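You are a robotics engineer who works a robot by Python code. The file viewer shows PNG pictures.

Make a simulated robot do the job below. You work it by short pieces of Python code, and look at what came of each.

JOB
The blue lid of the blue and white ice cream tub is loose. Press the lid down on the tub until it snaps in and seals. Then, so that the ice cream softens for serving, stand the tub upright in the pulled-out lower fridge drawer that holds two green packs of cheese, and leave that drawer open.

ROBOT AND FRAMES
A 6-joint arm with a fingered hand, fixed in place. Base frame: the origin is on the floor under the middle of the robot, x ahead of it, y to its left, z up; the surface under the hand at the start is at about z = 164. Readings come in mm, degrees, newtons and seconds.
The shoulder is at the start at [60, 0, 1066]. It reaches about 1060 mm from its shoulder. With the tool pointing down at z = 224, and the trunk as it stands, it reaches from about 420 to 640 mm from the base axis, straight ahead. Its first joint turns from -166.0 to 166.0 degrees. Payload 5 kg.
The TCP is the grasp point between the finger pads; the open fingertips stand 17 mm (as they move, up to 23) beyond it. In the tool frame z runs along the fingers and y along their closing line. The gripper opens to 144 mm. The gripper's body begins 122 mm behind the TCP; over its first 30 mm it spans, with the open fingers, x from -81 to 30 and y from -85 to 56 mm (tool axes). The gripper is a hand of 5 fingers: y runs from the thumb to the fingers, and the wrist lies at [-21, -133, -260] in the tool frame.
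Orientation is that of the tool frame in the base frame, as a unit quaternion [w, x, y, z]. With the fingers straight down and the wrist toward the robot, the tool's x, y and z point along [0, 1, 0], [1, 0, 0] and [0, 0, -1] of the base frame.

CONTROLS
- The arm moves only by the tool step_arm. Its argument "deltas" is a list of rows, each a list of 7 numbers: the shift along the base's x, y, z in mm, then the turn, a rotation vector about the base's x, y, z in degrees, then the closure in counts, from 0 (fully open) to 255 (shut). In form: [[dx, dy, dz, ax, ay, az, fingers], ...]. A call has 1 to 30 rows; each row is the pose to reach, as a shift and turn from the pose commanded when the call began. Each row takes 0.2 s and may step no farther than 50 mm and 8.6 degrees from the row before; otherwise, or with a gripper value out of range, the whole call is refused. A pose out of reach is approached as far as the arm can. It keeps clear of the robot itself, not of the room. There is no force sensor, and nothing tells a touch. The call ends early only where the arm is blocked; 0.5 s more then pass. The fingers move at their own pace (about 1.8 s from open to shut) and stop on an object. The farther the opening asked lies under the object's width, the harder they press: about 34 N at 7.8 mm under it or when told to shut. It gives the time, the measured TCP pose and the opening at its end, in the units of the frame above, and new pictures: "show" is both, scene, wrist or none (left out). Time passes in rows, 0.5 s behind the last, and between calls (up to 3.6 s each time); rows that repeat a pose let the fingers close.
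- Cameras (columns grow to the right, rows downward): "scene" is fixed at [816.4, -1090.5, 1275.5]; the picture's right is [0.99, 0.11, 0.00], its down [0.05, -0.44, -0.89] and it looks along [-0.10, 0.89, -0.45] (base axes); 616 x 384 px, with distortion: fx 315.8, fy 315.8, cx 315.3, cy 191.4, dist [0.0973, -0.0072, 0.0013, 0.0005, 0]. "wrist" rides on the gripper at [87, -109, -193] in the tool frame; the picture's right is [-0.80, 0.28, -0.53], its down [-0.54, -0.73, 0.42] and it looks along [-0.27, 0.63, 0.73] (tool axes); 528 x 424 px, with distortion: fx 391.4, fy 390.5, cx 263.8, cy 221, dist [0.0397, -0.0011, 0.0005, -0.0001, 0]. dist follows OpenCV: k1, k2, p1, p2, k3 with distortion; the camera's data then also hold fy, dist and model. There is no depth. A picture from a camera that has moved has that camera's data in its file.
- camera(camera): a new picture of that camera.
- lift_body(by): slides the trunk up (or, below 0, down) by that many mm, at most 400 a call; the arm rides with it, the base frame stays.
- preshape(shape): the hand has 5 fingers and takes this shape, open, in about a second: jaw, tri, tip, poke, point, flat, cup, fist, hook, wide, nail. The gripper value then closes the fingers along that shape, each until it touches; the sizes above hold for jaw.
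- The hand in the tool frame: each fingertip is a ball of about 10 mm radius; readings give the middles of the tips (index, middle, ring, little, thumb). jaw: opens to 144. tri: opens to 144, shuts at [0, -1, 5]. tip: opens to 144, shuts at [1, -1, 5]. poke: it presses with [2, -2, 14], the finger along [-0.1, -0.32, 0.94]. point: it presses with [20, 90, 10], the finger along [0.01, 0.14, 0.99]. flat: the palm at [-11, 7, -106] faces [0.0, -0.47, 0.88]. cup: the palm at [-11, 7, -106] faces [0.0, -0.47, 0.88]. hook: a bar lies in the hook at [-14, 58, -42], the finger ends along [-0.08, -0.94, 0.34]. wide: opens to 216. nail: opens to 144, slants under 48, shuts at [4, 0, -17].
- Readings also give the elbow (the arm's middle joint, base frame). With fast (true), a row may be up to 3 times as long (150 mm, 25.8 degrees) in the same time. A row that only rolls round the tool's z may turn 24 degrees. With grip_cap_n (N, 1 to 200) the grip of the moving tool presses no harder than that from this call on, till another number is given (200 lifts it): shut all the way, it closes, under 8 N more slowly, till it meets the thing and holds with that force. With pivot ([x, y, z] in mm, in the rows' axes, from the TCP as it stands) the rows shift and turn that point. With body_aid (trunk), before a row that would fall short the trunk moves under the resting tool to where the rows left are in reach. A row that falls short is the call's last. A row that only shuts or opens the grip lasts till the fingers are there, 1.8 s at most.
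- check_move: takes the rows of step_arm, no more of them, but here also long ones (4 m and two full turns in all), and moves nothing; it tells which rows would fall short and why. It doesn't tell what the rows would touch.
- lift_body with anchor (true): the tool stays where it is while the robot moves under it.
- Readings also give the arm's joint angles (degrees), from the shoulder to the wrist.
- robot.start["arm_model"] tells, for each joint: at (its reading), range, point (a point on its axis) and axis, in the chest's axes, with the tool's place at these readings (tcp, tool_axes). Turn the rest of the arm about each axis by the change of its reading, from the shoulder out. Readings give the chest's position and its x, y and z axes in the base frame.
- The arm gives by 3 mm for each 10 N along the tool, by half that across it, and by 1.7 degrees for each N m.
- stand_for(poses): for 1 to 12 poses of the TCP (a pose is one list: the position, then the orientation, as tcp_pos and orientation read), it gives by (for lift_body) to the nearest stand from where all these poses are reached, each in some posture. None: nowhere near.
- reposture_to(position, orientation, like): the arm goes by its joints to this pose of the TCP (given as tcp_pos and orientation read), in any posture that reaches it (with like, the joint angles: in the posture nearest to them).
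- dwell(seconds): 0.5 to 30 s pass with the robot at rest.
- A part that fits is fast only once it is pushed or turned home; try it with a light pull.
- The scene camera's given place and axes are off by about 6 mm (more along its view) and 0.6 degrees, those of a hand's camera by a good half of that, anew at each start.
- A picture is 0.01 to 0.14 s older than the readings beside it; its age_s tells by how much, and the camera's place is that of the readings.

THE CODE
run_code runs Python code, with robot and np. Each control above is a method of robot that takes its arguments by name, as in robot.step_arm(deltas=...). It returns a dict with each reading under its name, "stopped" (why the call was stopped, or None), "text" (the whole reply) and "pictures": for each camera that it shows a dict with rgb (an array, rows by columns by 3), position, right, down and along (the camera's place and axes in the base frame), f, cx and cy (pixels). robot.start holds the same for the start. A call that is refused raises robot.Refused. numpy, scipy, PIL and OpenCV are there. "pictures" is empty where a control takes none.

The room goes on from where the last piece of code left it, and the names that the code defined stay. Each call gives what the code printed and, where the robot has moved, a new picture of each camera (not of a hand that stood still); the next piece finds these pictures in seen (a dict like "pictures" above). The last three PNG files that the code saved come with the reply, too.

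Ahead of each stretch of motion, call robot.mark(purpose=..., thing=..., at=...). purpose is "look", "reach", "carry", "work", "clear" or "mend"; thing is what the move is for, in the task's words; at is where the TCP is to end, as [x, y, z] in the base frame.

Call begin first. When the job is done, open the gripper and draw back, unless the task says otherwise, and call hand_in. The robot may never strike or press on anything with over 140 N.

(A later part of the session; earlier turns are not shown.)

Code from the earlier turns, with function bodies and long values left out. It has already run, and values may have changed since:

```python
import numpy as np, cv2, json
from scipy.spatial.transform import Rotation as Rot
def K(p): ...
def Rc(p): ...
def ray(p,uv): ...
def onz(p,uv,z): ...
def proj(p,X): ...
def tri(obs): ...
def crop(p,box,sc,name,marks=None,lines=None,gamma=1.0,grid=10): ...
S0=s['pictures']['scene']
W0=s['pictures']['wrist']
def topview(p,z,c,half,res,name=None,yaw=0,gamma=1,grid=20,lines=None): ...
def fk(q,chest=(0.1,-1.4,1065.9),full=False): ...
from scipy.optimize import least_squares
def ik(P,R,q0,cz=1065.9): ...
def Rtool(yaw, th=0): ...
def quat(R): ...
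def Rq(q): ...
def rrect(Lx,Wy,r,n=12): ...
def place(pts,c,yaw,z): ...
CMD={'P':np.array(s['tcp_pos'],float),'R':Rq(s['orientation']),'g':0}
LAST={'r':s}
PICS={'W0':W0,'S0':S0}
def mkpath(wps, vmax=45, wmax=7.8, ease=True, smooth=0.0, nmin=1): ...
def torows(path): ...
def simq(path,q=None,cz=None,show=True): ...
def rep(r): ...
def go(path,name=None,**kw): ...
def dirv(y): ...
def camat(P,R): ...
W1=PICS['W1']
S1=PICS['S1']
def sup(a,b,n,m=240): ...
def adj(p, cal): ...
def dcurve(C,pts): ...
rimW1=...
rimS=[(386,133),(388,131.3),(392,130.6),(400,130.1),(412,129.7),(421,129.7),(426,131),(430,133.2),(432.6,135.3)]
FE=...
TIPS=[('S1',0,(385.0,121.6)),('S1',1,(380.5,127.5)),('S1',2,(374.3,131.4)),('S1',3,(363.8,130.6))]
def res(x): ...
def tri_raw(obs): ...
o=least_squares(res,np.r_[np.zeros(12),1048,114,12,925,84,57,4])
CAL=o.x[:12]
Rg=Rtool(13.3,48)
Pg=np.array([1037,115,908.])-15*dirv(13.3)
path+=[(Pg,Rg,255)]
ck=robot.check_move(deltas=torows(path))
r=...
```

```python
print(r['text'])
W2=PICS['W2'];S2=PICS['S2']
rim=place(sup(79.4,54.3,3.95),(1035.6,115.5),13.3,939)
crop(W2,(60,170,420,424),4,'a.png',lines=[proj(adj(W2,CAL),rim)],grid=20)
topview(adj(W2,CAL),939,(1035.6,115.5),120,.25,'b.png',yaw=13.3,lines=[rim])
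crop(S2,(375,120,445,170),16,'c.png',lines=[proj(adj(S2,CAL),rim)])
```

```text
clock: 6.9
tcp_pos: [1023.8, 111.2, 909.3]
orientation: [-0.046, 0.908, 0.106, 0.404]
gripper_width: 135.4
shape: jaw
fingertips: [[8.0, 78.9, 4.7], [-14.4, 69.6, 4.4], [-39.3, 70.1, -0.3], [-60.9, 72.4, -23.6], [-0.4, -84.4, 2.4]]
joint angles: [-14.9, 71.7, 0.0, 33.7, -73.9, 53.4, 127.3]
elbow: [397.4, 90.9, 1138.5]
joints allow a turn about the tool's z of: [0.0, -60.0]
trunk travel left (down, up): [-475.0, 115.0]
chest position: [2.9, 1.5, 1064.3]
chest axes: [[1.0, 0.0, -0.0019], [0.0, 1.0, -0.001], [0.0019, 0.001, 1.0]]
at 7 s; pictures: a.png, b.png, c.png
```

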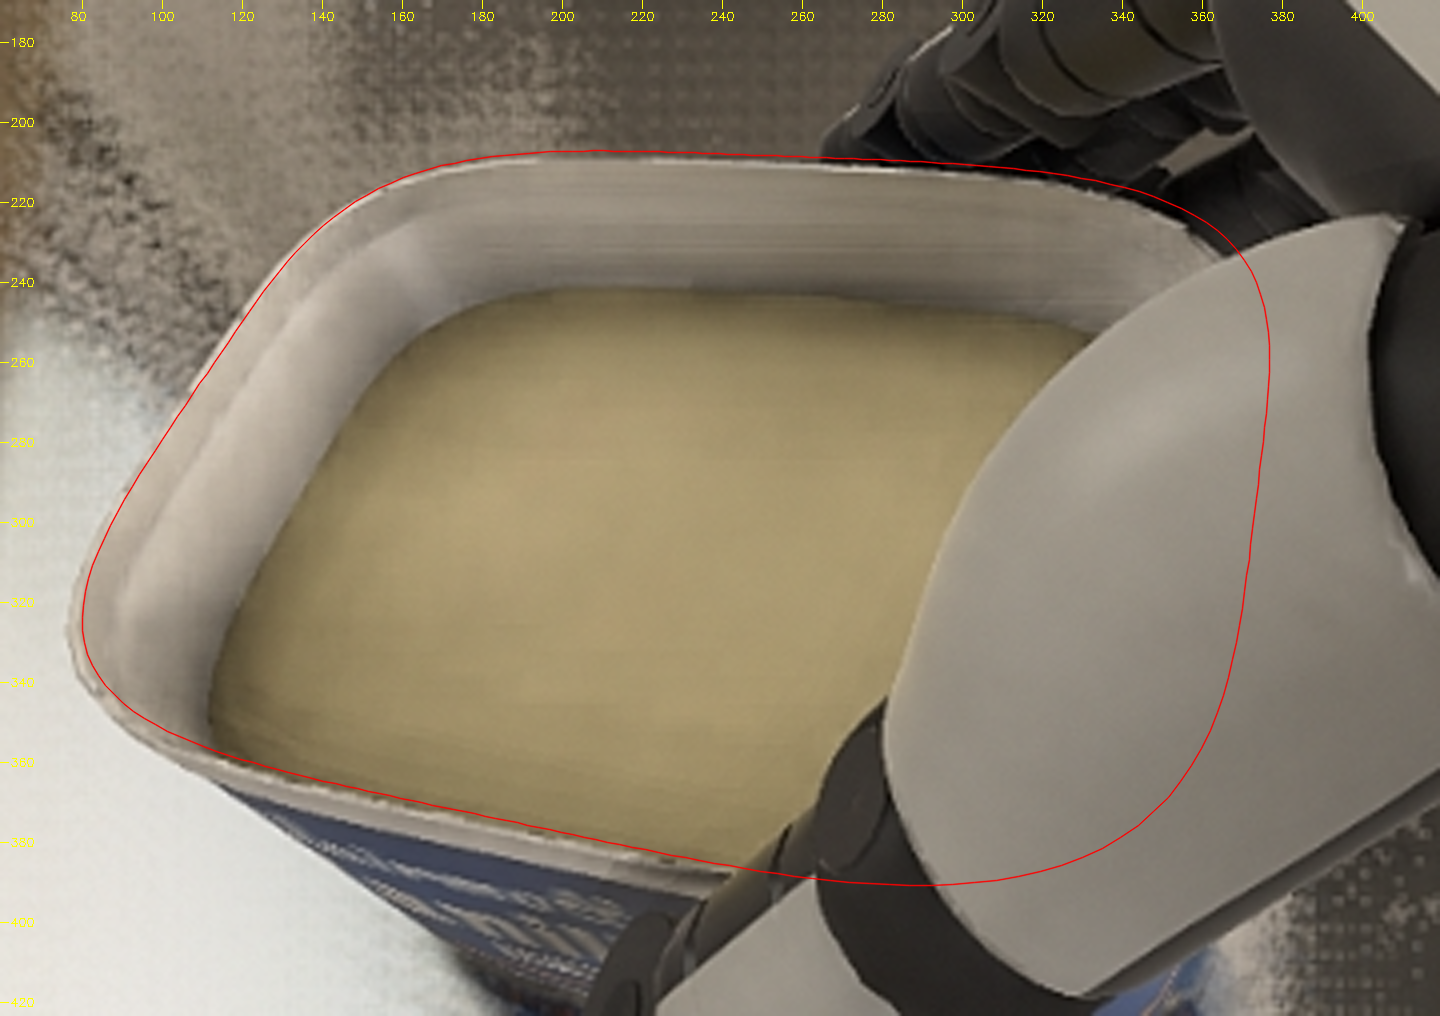

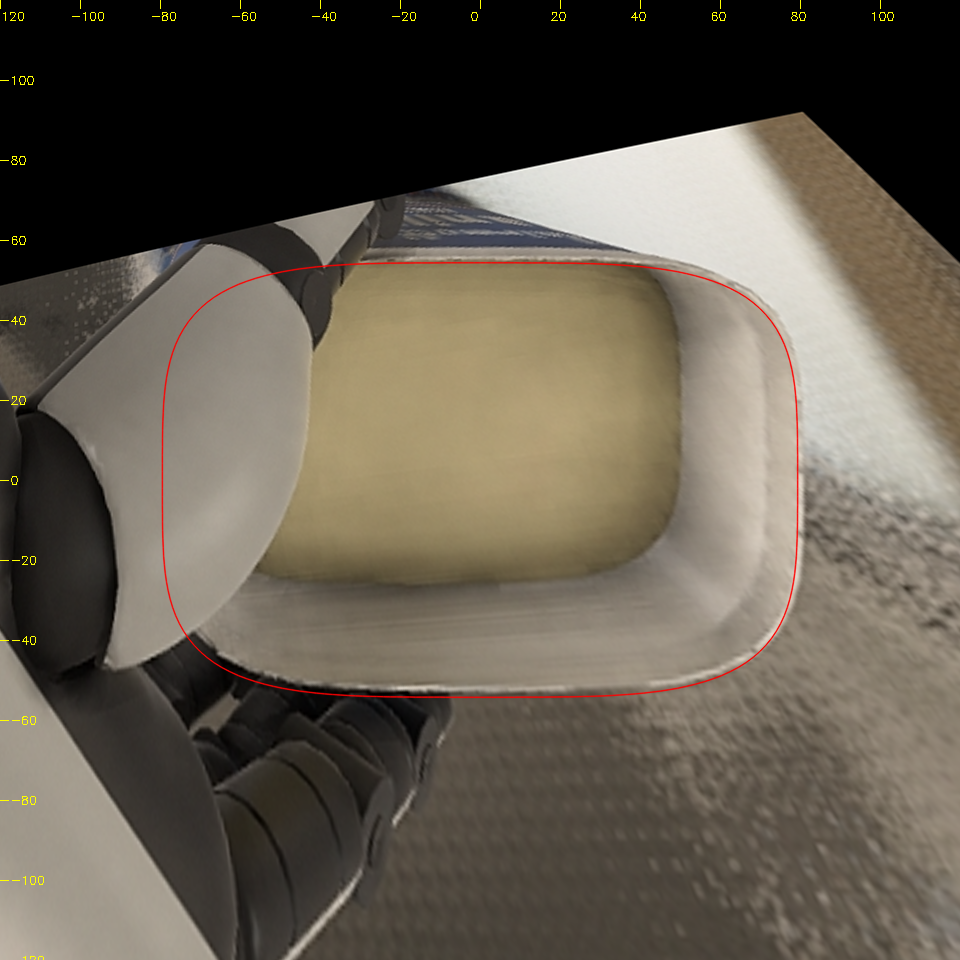

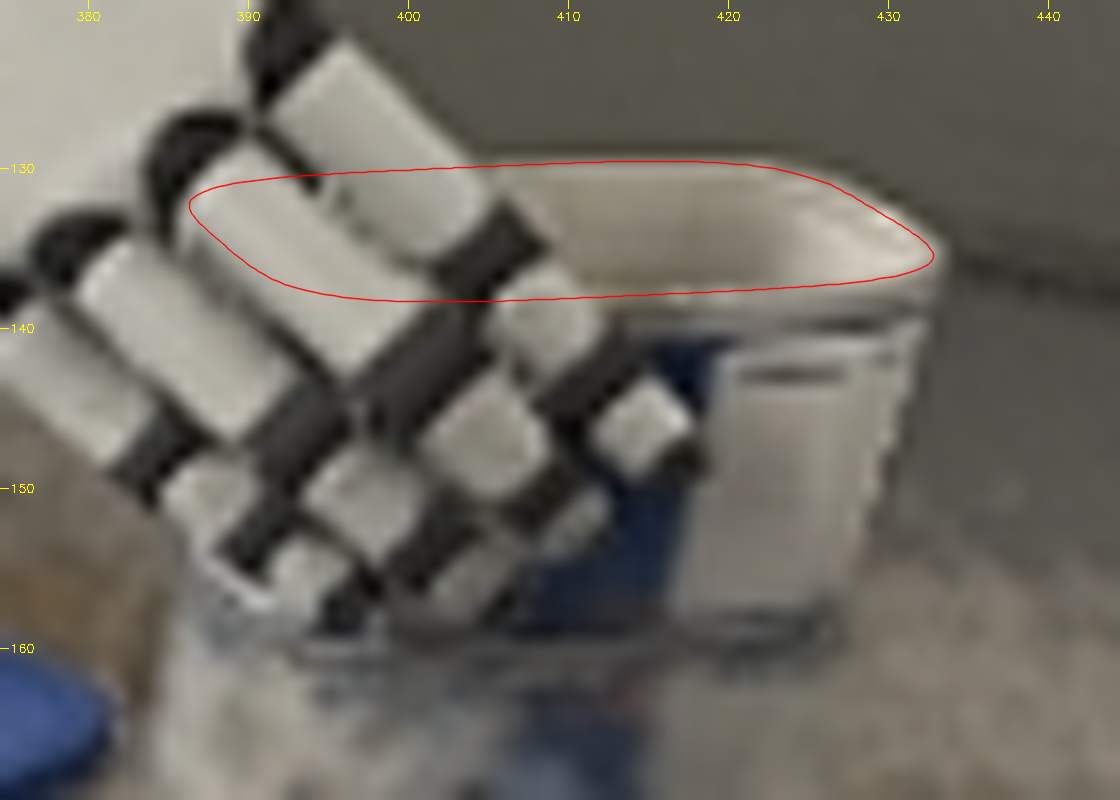

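```python
r=robot.camera(camera='wrist');print(r['text'])
Wn=r['pictures']['wrist']
crop(Wn,(0,100,528,424),3,'a.png',grid=20,gamma=.65)
crop(W2,(240,150,420,260),8,'b.png',grid=20,gamma=.5)
```

```text
taken
at 8 s; pictures: a.png, b.png
```

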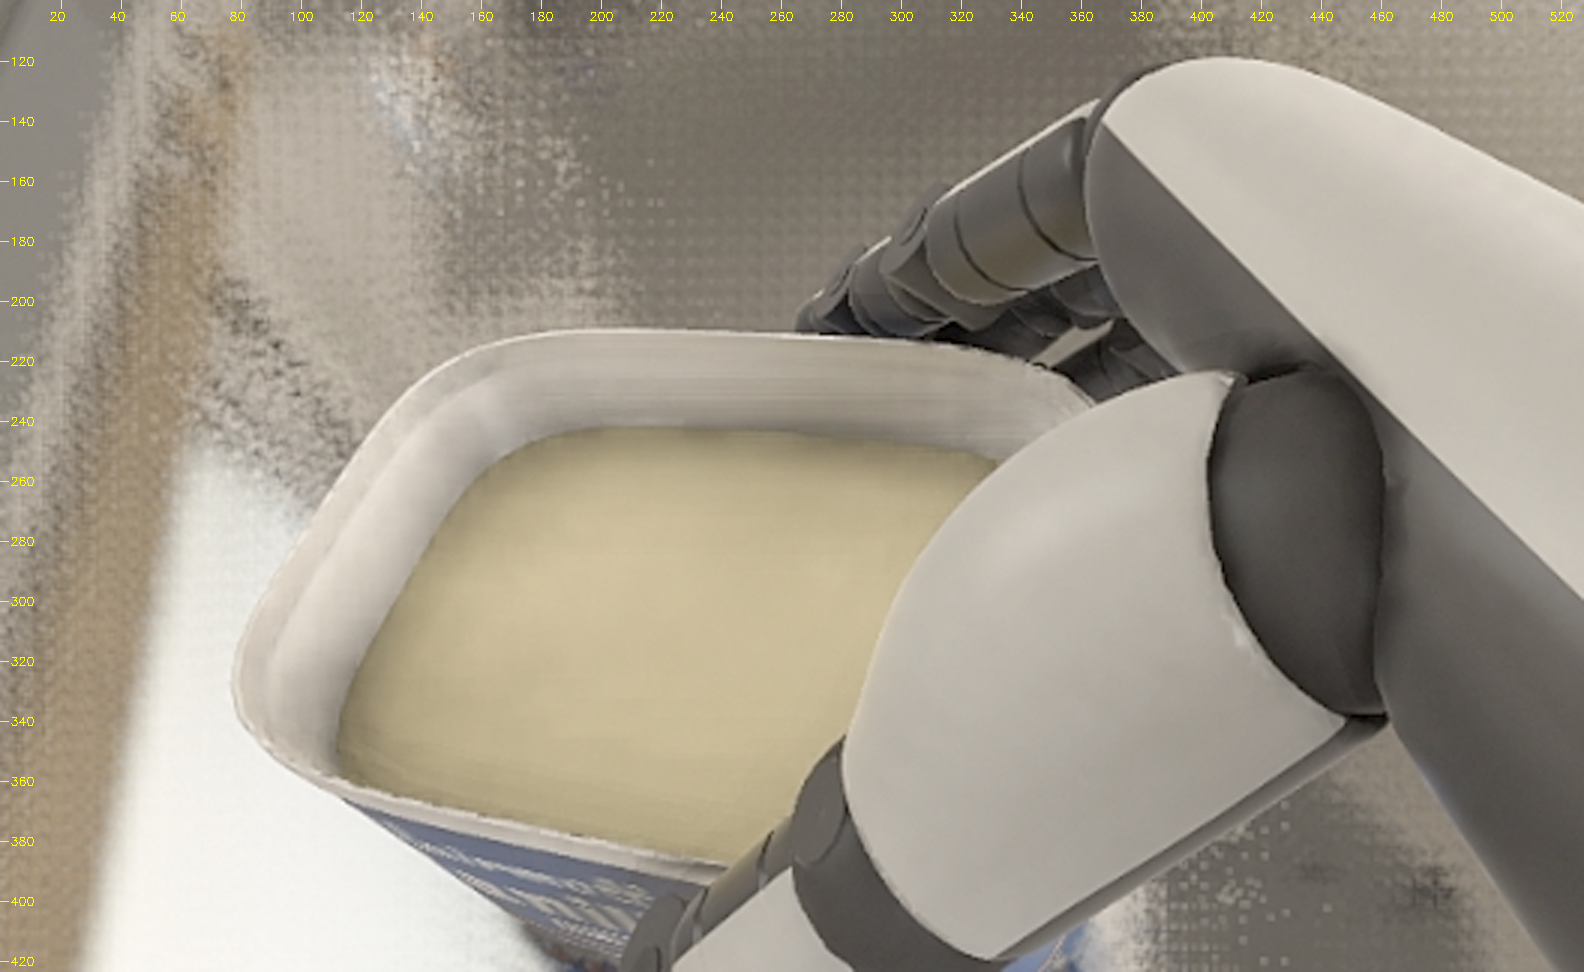

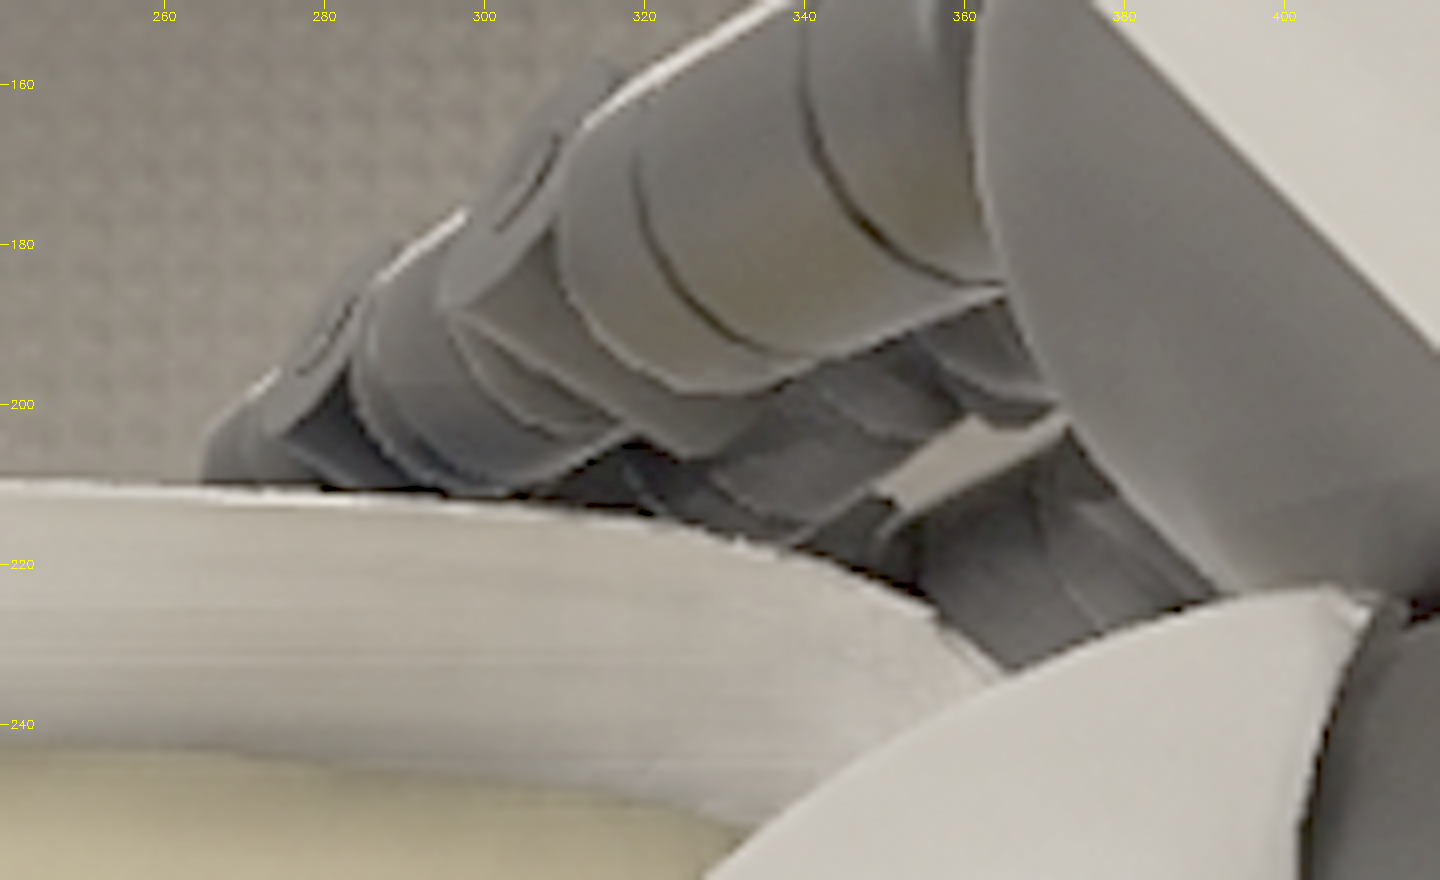

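```python
def ontool(p,uv,ax,val):
    d=ray(p,np.array(uv,float).reshape(-1,2))@p['Rt'];o=p['Rt'].T@(p['position']-p['tcp'])
    return o+d*((val-o[ax])/d[:,ax])[:,None]
c0=adj(S0,CAL)
print('thumb axis',ontool(c0,[(181.5,80.3),(182.3,68.5),(183.5,47)],0,0))
print('thumb inner',ontool(c0,[(186.3,82),(187,75),(189.5,69),(190,62),(191.5,53),(192.5,46),(196,40),(197.5,31)],0,0))
print('little joints',ontool(c0,[(226.5,64),(217.5,51.5)],0,-58))
crop(S0,(140,0,270,100),10,'a.png',gamma=.6)
c2=adj(S2,CAL)
rimt=(place(sup(79.4,54.3,3.95,36),(1036.6,116.5),13.3,939)-S2['tcp'])@S2['Rt']
print(rimt[9:28])
w=adj(W0,CAL)
print('thumb from wrist cam, x=+11',ontool(w,[(274,368),(212,417)],0,11))
print('index edges',ontool(w,[(278.5,206),(282,194),(305,172)],0,18))
```

```text
thumb axis [[  0.   -82.57   4.84]
 [  0.   -74.4  -23.02]
 [  0.   -60.73 -71.14]]
thumb inner [[   0.    -70.84    8.49]
 [   0.    -65.49   -8.26]
 [   0.    -56.09  -22.47]
 [   0.    -51.47  -38.51]
 [   0.    -43.5   -58.66]
 [   0.    -37.84  -73.93]
 [   0.    -26.55  -86.91]
 [   0.    -19.1  -105.67]]
little joints [[-58.    62.62 -41.48]
 [-58.    45.58 -66.67]]
[[ 31.28 -56.46  -9.84]
 [ 24.87 -56.45 -16.95]
 [ 18.06 -56.39 -24.5 ]
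 [ 10.42 -56.09 -32.97]
 [  1.57 -55.   -42.78]
 [ -8.2  -51.58 -53.61]
 [-16.62 -43.4  -62.92]
 [-20.86 -30.43 -67.58]
 [-21.88 -16.09 -68.66]
 [-21.95  -2.11 -68.7 ]
 [-21.91  11.88 -68.61]
 [-20.93  26.21 -67.47]
 [-16.72  39.17 -62.76]
 [ -8.31  47.34 -53.42]
 [  1.45  50.74 -42.58]
 [ 10.29  51.82 -32.77]
 [ 17.93  52.1  -24.3 ]
 [ 24.74  52.14 -16.74]
 [ 31.16  52.14  -9.63]]
thumb from wrist cam, x=+11 [[ 11.   -51.85 -60.07]
 [ 11.   -67.34 -18.34]]
index edges [[ 18.    56.61 -23.25]
 [ 18.    68.79 -21.71]
 [ 18.    72.47 -44.86]]
at 8 s; pictures: a.png
```

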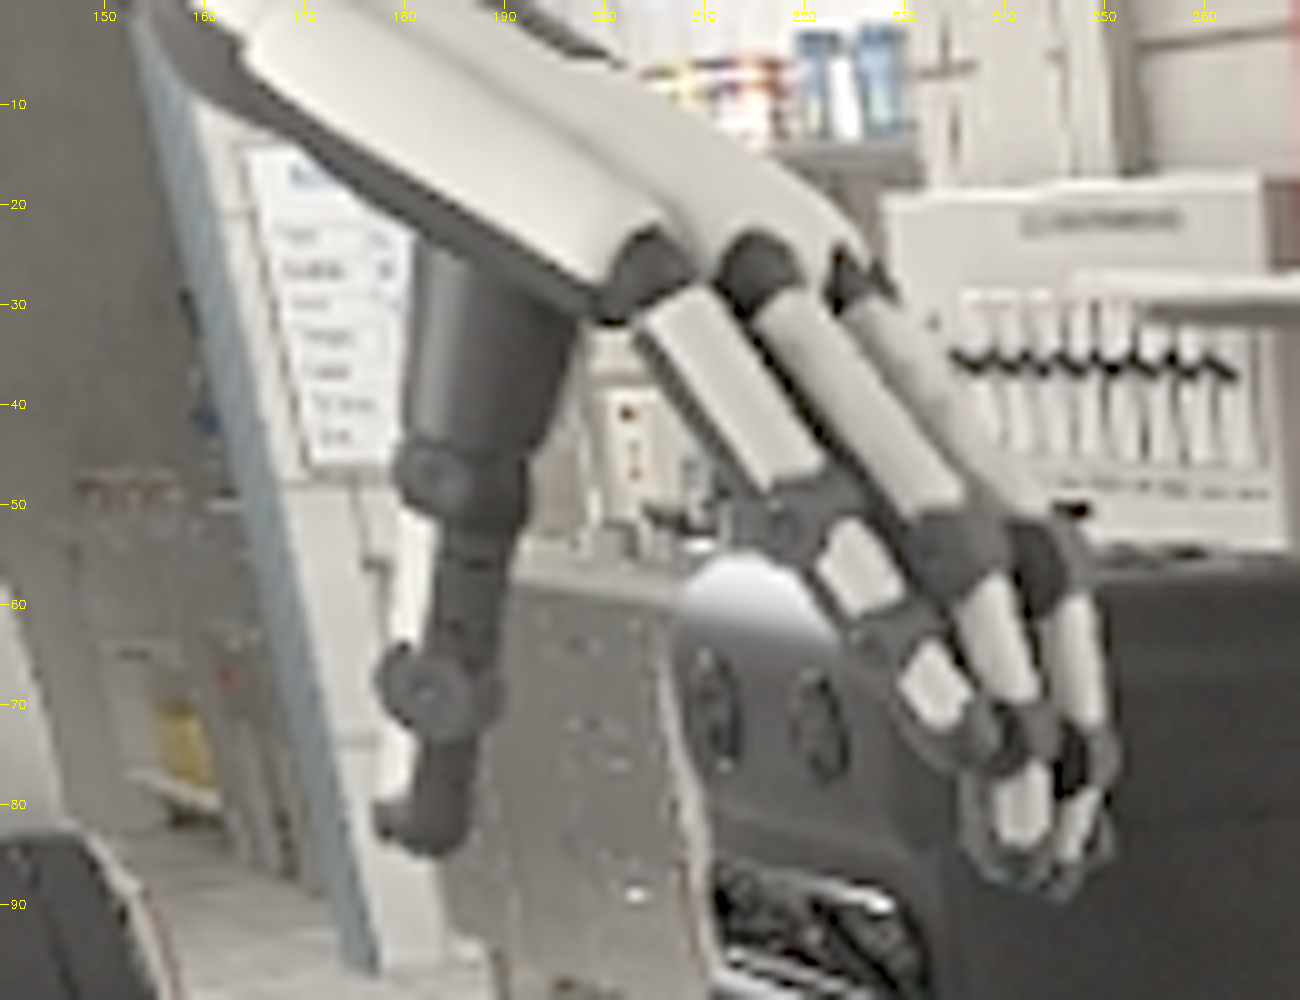

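```python
LIDC=np.array([849,-16.5]);lidO=place(sup(86.5,58.5,4),LIDC,45,850)[:,:2]
def tubpose(c,yaw,z=910): return (np.array([c[0],c[1],z])-14.5*dirv(yaw),Rtool(yaw,48),255)
WP=[tubpose((975,132),17),tubpose((870,185),31),tubpose((746,166),45)]
full=mkpath(WP,vmax=28,smooth=1.5)
for P,R,g in full:
    yaw=np.degrees(np.arctan2(R[1,2],R[0,2]));c=P+14.5*dirv(yaw)
    o=place(sup(80,55,4),c,yaw,0)[:,:2]
    print(np.round(c),round(yaw),'gap to lid',np.linalg.norm(o[:,None]-lidO,axis=-1).min().round())
simq(full)
path=mkpath(WP[:1],vmax=22)
robot.mark(purpose='carry',thing='ice cream tub',at=[float(v) for v in WP[-1][0]])
r=go(path,'3')
W3=PICS['W3']
A=W3['Rt']@W2['Rt'].T
rim3=(place(sup(79.4,54.3,3.95),(1036.6,116.5),13.3,939)-W2['tcp'])@A.T+W3['tcp']
crop(W3,(40,150,420,424),3,'a.png',lines=[proj(adj(W3,CAL),rim3)],grid=20)
crop(PICS['S3'],(310,60,450,190),8,'b.png')
```

```text
[1024.  118.  908.] 14 gap to lid 49.0
[999. 126. 909.] 16 gap to lid 36.0
[974. 135. 910.] 18 gap to lid 25.0
[950. 145. 910.] 21 gap to lid 18.0
[926. 157. 910.] 24 gap to lid 19.0
[902. 168. 910.] 27 gap to lid 26.0
[878. 176. 910.] 30 gap to lid 36.0
[853. 179. 910.] 33 gap to lid 45.0
[827. 178. 910.] 36 gap to lid 54.0
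[801. 174. 910.] 39 gap to lid 63.0
[775. 170. 910.] 42 gap to lid 74.0
[755. 167. 910.] 44 gap to lid 84.0
[746. 166. 910.] 45 gap to lid 89.0
[1010.  115.  908.] [-15.  68.   0.  41. -76.  51. 132.] 0.0 elbow [ 390.   89. 1163.]
[985. 122. 909.] [-16.  61.   0.  54. -81.  47. 141.] 0.0 elbow [ 375.   88. 1204.]
[960. 130. 910.] [-16.  55.   0.  64. -85.  44. 147.] 0.0 elbow [ 360.   87. 1234.]
[936. 140. 910.] [-17.  51.   0.  72. -90.  41. 154.] 0.0 elbow [ 345.   86. 1258.]
[913. 151. 910.] [-17.  47.   0.  79. -95.  38. 160.] 0.0 elbow [ 331.   84. 1279.]
[889. 162. 910.] [ -18.   43.    0.   86. -100.   35.  166.] 0.0 elbow [ 317.   82. 1296.]
[865. 169. 910.] [ -18.   40.    0.   92. -106.   33.  172.] 0.4 elbow [ 303.   78. 1312.]
[840. 172. 910.] [ -18.   36.    0.   96. -107.   31.  172.] 9.8 elbow [ 288.   74. 1327.]
[815. 170. 910.] [ -18.   33.    0.  101. -108.   28.  172.] 19.1 elbow [ 273.   67. 1341.]
[790. 165. 910.] [ -17.   29.    0.  105. -109.   25.  172.] 28.3 elbow [ 256.   59. 1355.]
[764. 161. 910.] [ -16.   25.    0.  110. -110.   22.  172.] 36.9 elbow [ 238.   51. 1368.]
[745. 157. 910.] [ -16.   22.    0.  113. -110.   20.  172.] 42.9 elbow [ 224.   46. 1377.]
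[736. 156. 910.] [ -16.   21.    0.  114. -111.   19.  172.] 45.7 elbow [ 218.   43. 1380.]
t 9.0 stopped None tcp [962.6 128.8 911.3] err [1.47 1.04 1.3 ] rot err [-0.06 -0.06 -0.17] w 124.6
 q [-16.4, 55.2, 0.0, 63.8, -85.4, 44.8, 147.6] chest [2.2, 0.6, 1065.3] tips [[8.3, 70.2, 7.3], [-15.8, 59.9, 6.3], [-40.3, 64.2, -1.0], [-58.4, 60.7, -17.7], [-1.2, -68.2, 5.9]]
at 9 s; pictures: scene, wrist, a.png, b.png
```

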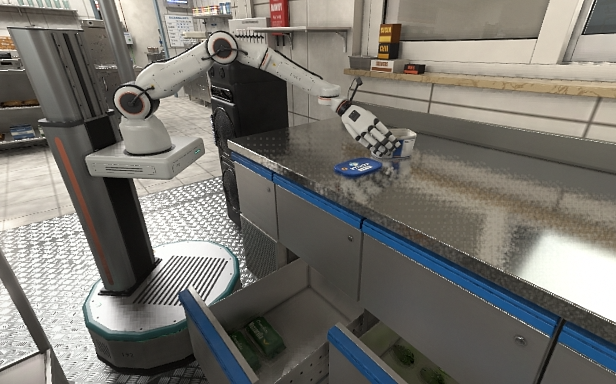

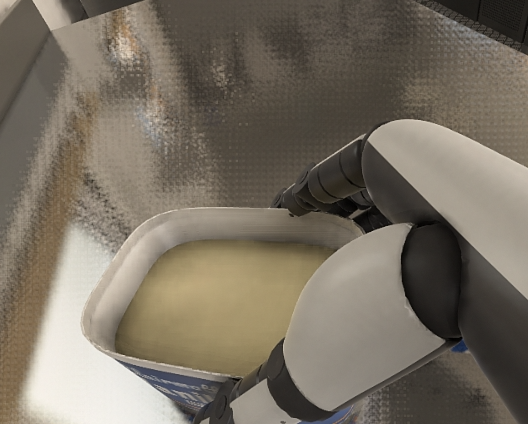

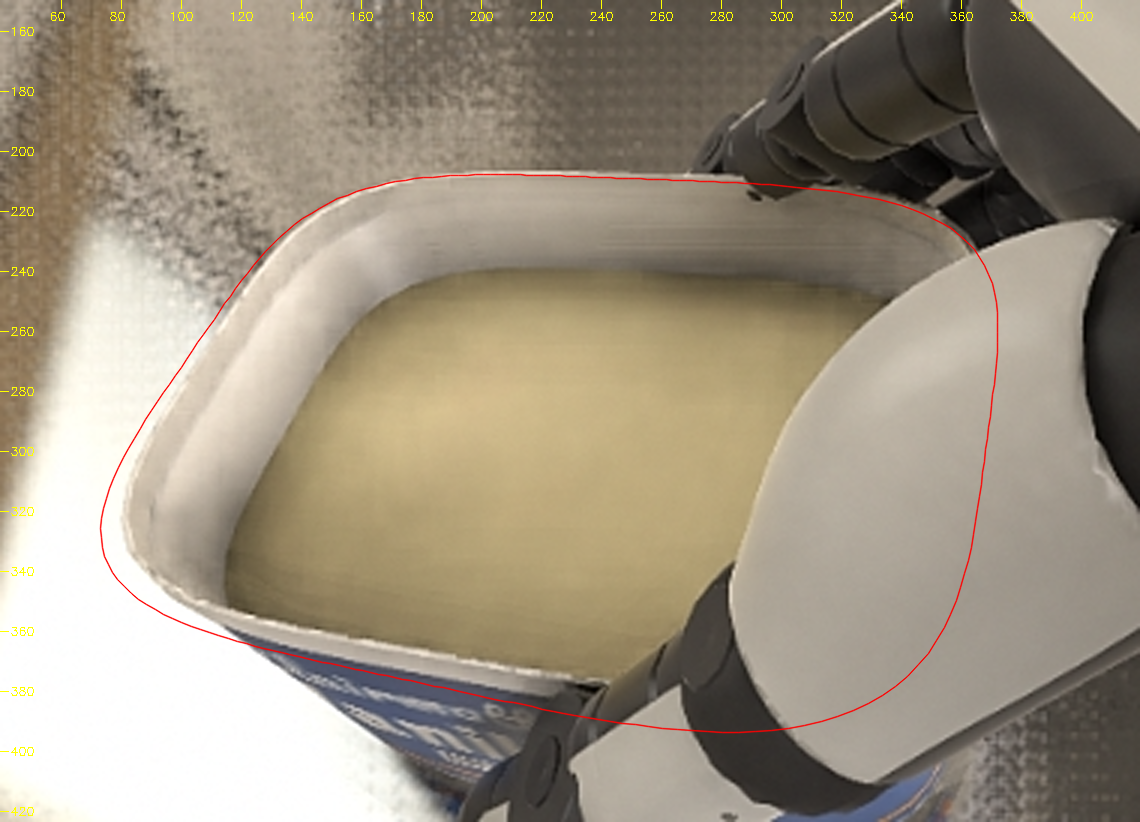

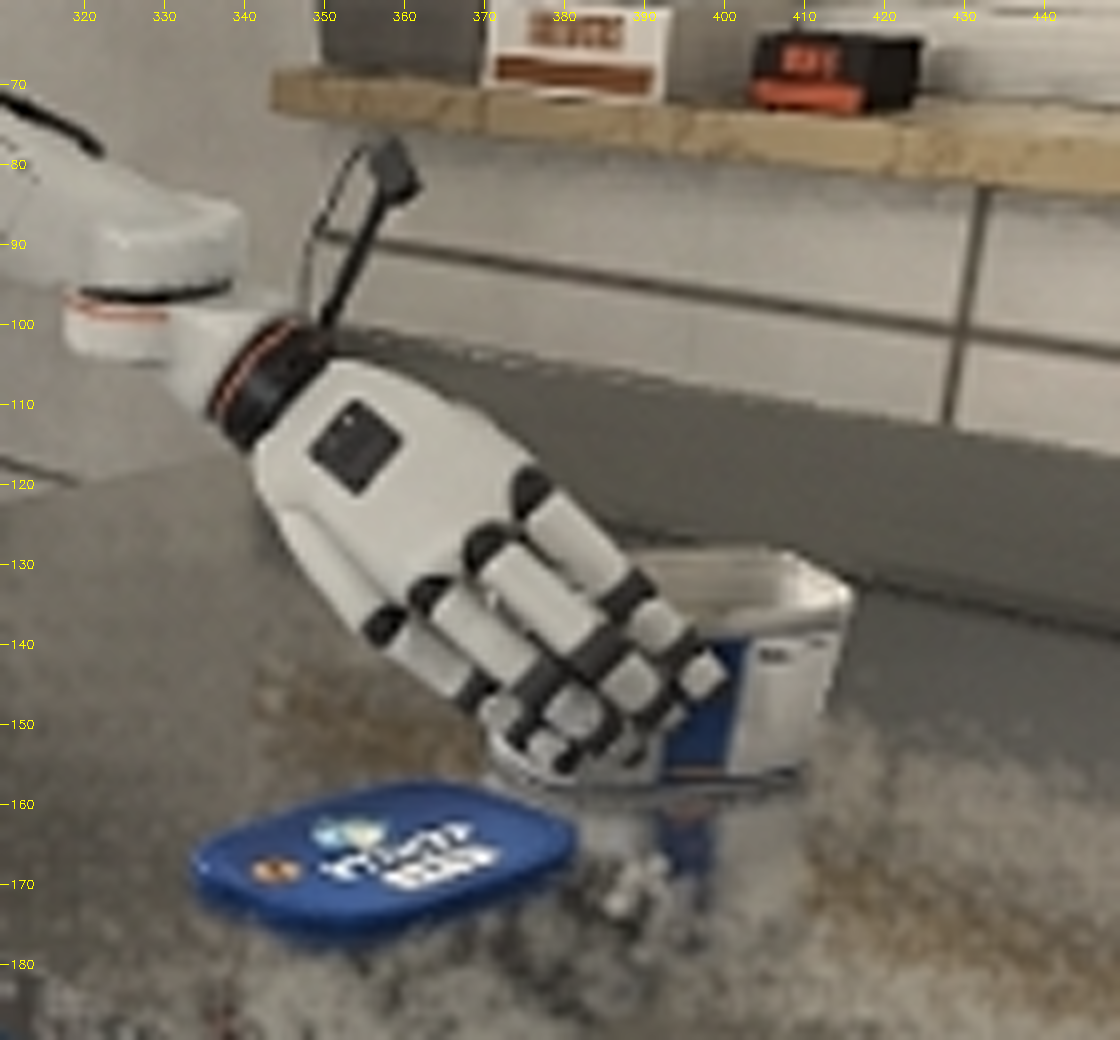

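```python
q=LAST['r']['joint angles']
for cz in (1065,1000,1140):
  for c in ((770,170),(750,160),(780,200)):
    for yaw in (10,17,24):
        P,R,g=tubpose(c,yaw);qq,e=ik(P,R,q,cz)
        q2,e2=ik(P-R[:,2]*70+[0,0,30],R,qq,cz)
        q3,e3=ik(np.array([c[0],c[1],985.]),Rtool(yaw,0),[-15,40,0,40,-50,80,70],cz)
        o=place(sup(80,55,4),c,yaw,0)[:,:2]
        print(cz,c,yaw,np.round(qq),round(e),'| out',np.round(q2),round(e2),'| top',np.round(q3),round(e3),'gap',np.linalg.norm(o[:,None]-lidO,axis=-1).min().round())
```

```text
1065 (770, 170) 10 [-29.  33.   0. 103. -98.  59. 172.] 0 | out [-31.  19.   0. 112. -93.  62. 165.] 0 | top [-24.  57.   0.  35. -76. 119.  63.] 0 gap 66.0
1065 (770, 170) 17 [ -27.   31.    0.  106. -101.   52.  172.] 9 | out [-28.  16.   0. 117. -98.  53. 168.] 0 | top [-24.  52.   0.  45. -71. 108.  65.] 0 gap 71.0
1065 (770, 170) 24 [ -24.   28.    0.  109. -103.   44.  172.] 17 | out [ -24.   14.    0.  120. -103.   43.  172.] 0 | top [-24.  47.   0.  53. -68.  99.  66.] 0 gap 75.0
1065 (750, 160) 10 [-30.  31.   0. 107. -98.  59. 172.] 6 | out [-32.  16.   0. 116. -94.  62. 166.] 0 | top [-24.  50.   0.  48. -72. 112.  69.] 0 gap 66.0
1065 (750, 160) 17 [ -27.   28.    0.  110. -100.   52.  172.] 14 | out [-28.  13.   0. 121. -99.  53. 169.] 0 | top [-24.  46.   0.  55. -69. 103.  70.] 0 gap 71.0
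1065 (750, 160) 24 [ -24.   26.    0.  112. -103.   44.  172.] 22 | out [ -24.   10.    0.  124. -104.   43.  172.] 2 | top [-24.  42.   0.  61. -66.  95.  69.] 0 gap 76.0
1065 (780, 200) 10 [-32.  36.   0.  98. -96.  61. 169.] 0 | out [-34.  23.   0. 107. -92.  64. 163.] 0 | top [-26.  70.   0.  12. -86. 134.  49.] 4 gap 91.0
1065 (780, 200) 17 [ -29.   33.    0.  103. -100.   53.  172.] 2 | out [-31.  19.   0. 112. -96.  55. 166.] 0 | top [-26.  60.   0.  31. -76. 117.  59.] 0 gap 95.0
1065 (780, 200) 24 [ -27.   31.    0.  105. -103.   46.  172.] 11 | out [ -27.   16.    0.  116. -101.   46.  169.] 0 | top [-26.  53.   0.  42. -70. 105.  62.] 0 gap 98.0
1000 (770, 170) 10 [-29.  27.   0. 102. -93.  61. 162.] 0 | out [-31.  14.   0. 109. -88.  65. 154.] 0 | top [-24.  65.   0.  12. -92. 140.  40.] 2 gap 66.0
1000 (770, 170) 17 [-27.  24.   0. 107. -96.  52. 165.] 0 | out [-28.  10.   0. 114. -90.  55. 155.] 0 | top [-24.  53.   0.  33. -78. 120.  53.] 0 gap 71.0
1000 (770, 170) 24 [ -24.   22.    0.  111. -101.   43.  169.] 0 | out [-24.   7.   0. 117. -92.  44. 157.] 0 | top [-24.  47.   0.  43. -72. 109.  56.] 0 gap 75.0
1000 (750, 160) 10 [-30.  24.   0. 107. -94.  60. 165.] 0 | out [-32.  11.   0. 113. -89.  65. 155.] 0 | top [-24.  51.   0.  37. -80. 124.  57.] 0 gap 66.0
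1000 (750, 160) 17 [-27.  21.   0. 111. -98.  52. 168.] 0 | out [-28.   7.   0. 118. -91.  54. 156.] 0 | top [-24.  46.   0.  46. -74. 113.  60.] 0 gap 71.0
1000 (750, 160) 24 [ -24.   19.    0.  115. -103.   43.  172.] 0 | out [-24.   4.   0. 121. -93.  44. 158.] 0 | top [-24.  41.   0.  53. -70. 104.  60.] 0 gap 76.0
1000 (780, 200) 10 [-32.  30.   0.  97. -91.  63. 160.] 0 | out [-34.  17.   0. 104. -88.  68. 152.] 0 | top [-26.  65.   0.  12. -90. 138.  43.] 17 gap 91.0
1000 (780, 200) 17 [-29.  27.   0. 102. -94.  54. 163.] 0 | out [-31.  14.   0. 109. -89.  57. 154.] 0 | top [-26.  65.   0.  12. -87. 133.  40.] 5 gap 95.0
1000 (780, 200) 24 [-27.  24.   0. 106. -98.  45. 166.] 0 | out [-27.  11.   0. 113. -90.  47. 155.] 0 | top [-26.  56.   0.  29. -77. 117.  49.] 0 gap 98.0
1140 (770, 170) 10 [-30.  42.   0.  98. -97.  60. 172.] 22 | out [-31.  27.   0. 111. -97.  61. 172.] 11 | top [-24.  58.   0.  44. -70. 107.  74.] 0 gap 66.0
1140 (770, 170) 17 [ -27.   40.    0.  101. -100.   53.  172.] 32 | out [ -28.   24.    0.  115. -100.   53.  172.] 20 | top [-24.  54.   0.  52. -67.  98.  75.] 0 gap 71.0
1140 (770, 170) 24 [ -25.   37.    0.  104. -103.   45.  172.] 41 | out [ -25.   22.    0.  117. -103.   44.  172.] 28 | top [-24.  50.   0.  59. -65.  90.  75.] 0 gap 75.0
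1140 (750, 160) 10 [-30.  40.   0. 102. -96.  60. 172.] 29 | out [-32.  25.   0. 115. -96.  61. 172.] 16 | top [-24.  52.   0.  54. -68. 102.  79.] 0 gap 66.0
1140 (750, 160) 17 [-28.  37.   0. 105. -99.  53. 172.] 38 | out [-28.  21.   0. 118. -99.  53. 172.] 24 | top [-24.  49.   0.  61. -66.  94.  79.] 0 gap 71.0
1140 (750, 160) 24 [ -25.   35.    0.  108. -102.   45.  172.] 47 | out [ -25.   19.    0.  121. -103.   44.  172.] 32 | top [-24.  45.   0.  66. -64.  86.  78.] 0 gap 76.0
1140 (780, 200) 10 [-32.  45.   0.  94. -97.  61. 172.] 14 | out [-34.  30.   0. 107. -96.  63. 172.] 5 | top [-26.  66.   0.  29. -75. 117.  67.] 0 gap 91.0
1140 (780, 200) 17 [-30.  42.   0.  98. -99.  54. 172.] 24 | out [-31.  27.   0. 111. -99.  55. 172.] 14 | top [-26.  60.   0.  41. -69. 105.  71.] 0 gap 95.0
1140 (780, 200) 24 [ -27.   40.    0.  101. -102.   47.  172.] 33 | out [ -27.   24.    0.  114. -102.   46.  172.] 22 | top [-26.  55.   0.  50. -66.  95.  72.] 0 gap 98.0
at 9 s; pictures: none, as the robot has not moved
```

```python
WP=[tubpose((885,182),19),tubpose((745,160),20)]
robot.mark(purpose='carry',thing='ice cream tub',at=[float(v) for v in WP[-1][0]])
r=robot.lift_body(by=-75,anchor=True);rep(r)
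path=mkpath(WP,vmax=28,smooth=1.5)
for P,R,g in path:
    yaw=np.degrees(np.arctan2(R[1,2],R[0,2]));c=P+14.5*dirv(yaw)
    o=place(sup(80,55,4),c,yaw,0)[:,:2]
    print(np.round(c),round(yaw),'gap to lid',np.linalg.norm(o[:,None]-lidO,axis=-1).min().round())
simq(path[-2:])
ck=robot.check_move(deltas=torows(path));print(ck['text'])
if 'every row is in reach' in ck['text'] and np.linalg.norm(np.array(r['tcp_pos'])-CMD['P'])<5:
    r=go(path,'4')
    crop(PICS['W4'],(0,0,528,424),2,'a.png',grid=20)
    crop(PICS['S4'],(250,60,400,190),8,'b.png')
```

```text
t 10.7 stopped None tcp [962.1 128.1 912.2] err [0.97 0.34 2.2 ] rot err [-0.15 -0.12  0.05] w 122.5
 q [-16.3, 49.6, 0.0, 62.6, -78.5, 47.2, 136.5] chest [2.3, 1.9, 990.6] tips [[8.2, 69.5, 7.4], [-16.5, 58.6, 5.7], [-40.3, 64.2, -1.0], [-58.4, 60.7, -17.7], [-0.1, -67.8, 6.1]]
[964. 138. 910.] 17 gap to lid 21.0
[942. 151. 910.] 18 gap to lid 20.0
[919. 163. 910.] 18 gap to lid 27.0
[896. 172. 910.] 19 gap to lid 35.0
[873. 176. 910.] 19 gap to lid 44.0
[848. 176. 910.] 19 gap to lid 51.0
[823. 172. 910.] 19 gap to lid 56.0
[798. 168. 910.] 20 gap to lid 60.0
[773. 164. 910.] 20 gap to lid 66.0
[754. 161. 910.] 20 gap to lid 73.0
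[745. 160. 910.] 20 gap to lid 76.0
[740. 156. 910.] [-26.  20.   0. 112. -98.  48. 167.] 0.0 elbow [ 200.   66. 1311.]
[731. 155. 910.] [-26.  18.   0. 114. -99.  48. 168.] 0.0 elbow [ 193.   64. 1314.]
every row is in reach
fingertips at the last pose, as now bent (base frame): [[766.0, 94.0, 912.0], [746.0, 98.0, 896.0], [729.0, 87.0, 883.0], [703.0, 80.0, 880.0], [713.0, 221.0, 908.0]]
t 13.3 stopped None tcp [732.4 154.3 911.6] err [ 1.03 -0.74  1.6 ] rot err [-0.03  0.02  0.17] w 124.4
 q [-25.7, 17.7, 0.0, 114.1, -98.8, 47.8, 167.5] chest [0.8, 1.2, 989.1] tips [[8.2, 69.5, 7.4], [-16.3, 59.0, 7.4], [-40.3, 64.2, -1.0], [-59.8, 60.9, -17.5], [-0.2, -71.3, 5.9]]
at 13 s; pictures: scene, wrist, a.png, b.png
```

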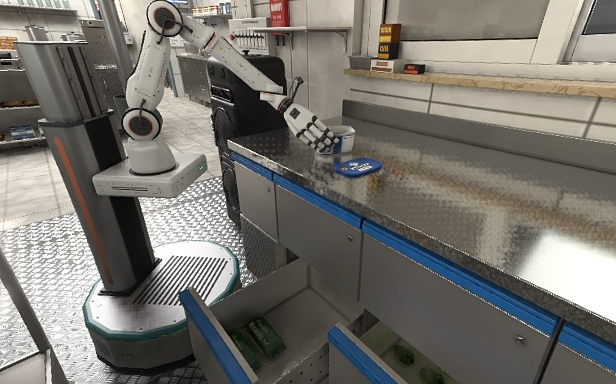

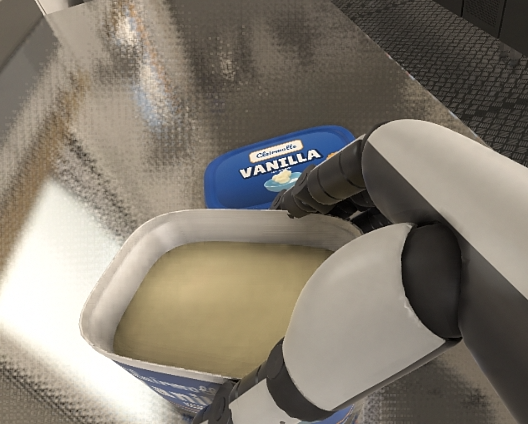

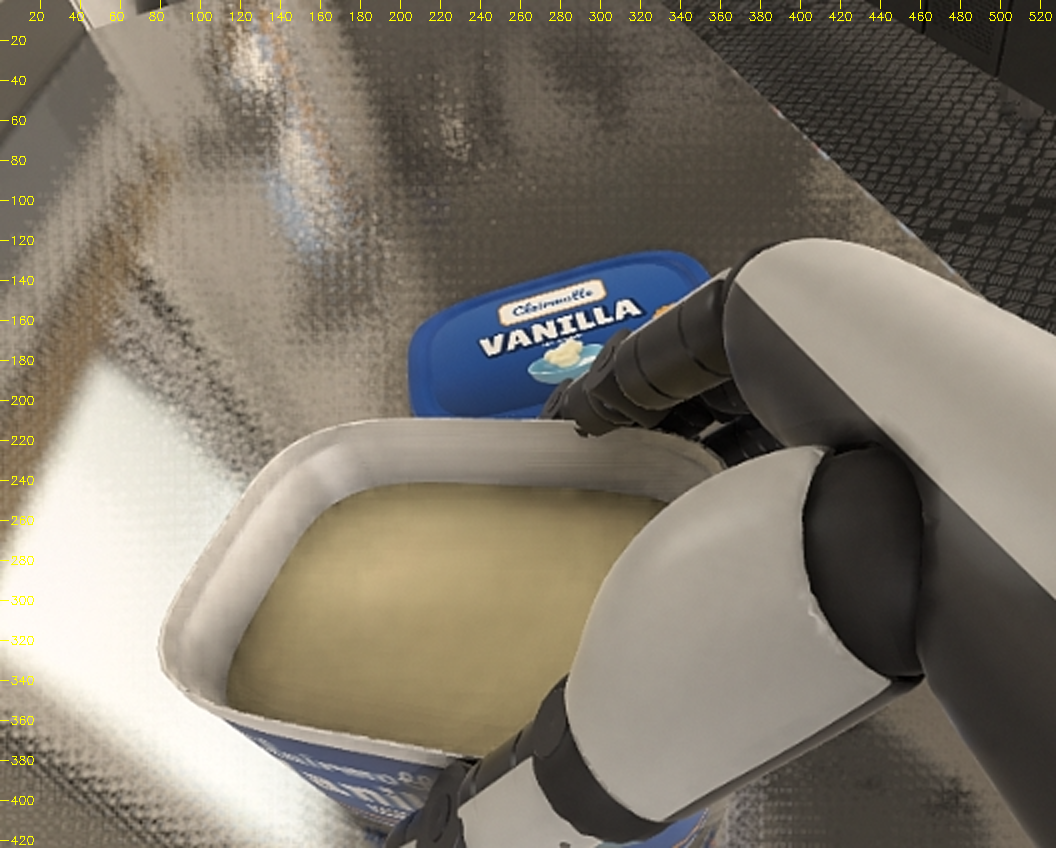

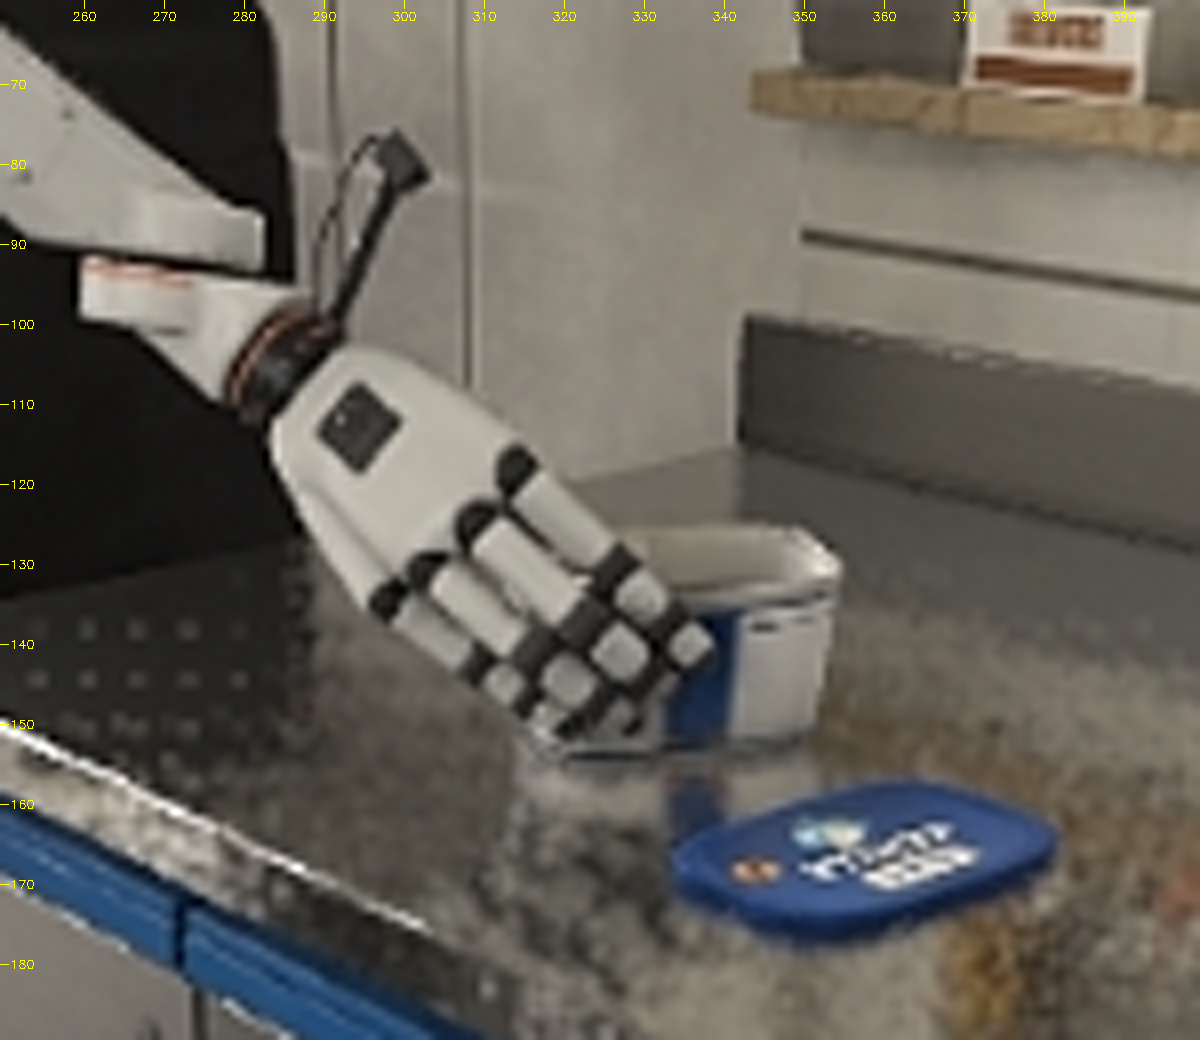

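```python
P0=CMD['P'].copy();Rr=CMD['R'].copy()
w1=(P0-45*Rr[:,2]+[0,0,12],Rr,0)
w2=(np.array([712,118,1015.]),Rtool(24,36),0)
rimN=place(sup(79.4,54.3,4,24),(746,160),20,939)
for w in (w1,w2):
    uv=proj(camat(w[0],w[1]),rimN);print(uv.min(0),uv.max(0),proj(camat(w[0],w[1]),[849,-16,857]))
CMDg=CMD['g'];CMD['g']=0
path=[(P0,Rr,0)]+mkpath([w1,w2],vmax=32,smooth=1)
CMD['g']=CMDg
simq(path)
robot.mark(purpose='clear',thing='ice cream tub',at=[float(v) for v in w2[0]])
r=go(path,'5')
crop(PICS['W5'],(0,0,528,424),3,'a.png',grid=20)
crop(PICS['S5'],(290,100,400,190),12,'b.png')
```

```text
[ 75.07 241.12] [318.14 402.96] [260.96 191.2 ]
[ 70.31 292.09] [303.16 482.85] [251.85 230.56]
[731. 155. 910.] [-26.  18.   0. 114. -99.  48. 167.] 0.0 elbow [ 193.   64. 1313.]
[724. 152. 920.] [-26.  16.   0. 115. -98.  48. 166.] 0.0 elbow [ 182.   59. 1318.]
[711. 146. 942.] [-26.  12.   0. 116. -94.  49. 161.] 0.0 elbow [ 161.   48. 1327.]
[705. 138. 964.] [-25.   9.   0. 115. -88.  48. 152.] 0.0 elbow [ 145.   39. 1333.]
[707. 129. 988.] [-23.   7.   0. 112. -79.  49. 137.] 0.0 elbow [ 136.   32. 1335.]
[ 710.  121. 1006.] [-22.   7.   0. 108. -72.  51. 125.] 0.0 elbow [ 135.   29. 1336.]
[ 712.  118. 1015.] [-21.   7.   0. 106. -69.  52. 119.] 0.0 elbow [ 136.   28. 1336.]
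t 16.6 stopped None tcp [ 713.1  117.6 1016.8] err [ 1.1 -0.4  1.8] rot err [-0.24  0.08  0.21] w 140.7
 q [-20.9, 6.5, 0.0, 105.9, -68.4, 52.0, 118.0] chest [0.5, 1.0, 989.1] tips [[9.5, 81.3, 3.6], [-16.4, 81.8, 5.3], [-38.6, 82.4, -0.5], [-61.1, 79.6, -25.7], [1.4, -82.8, 3.0]]
at 17 s; pictures: scene, wrist, a.png, b.png
```

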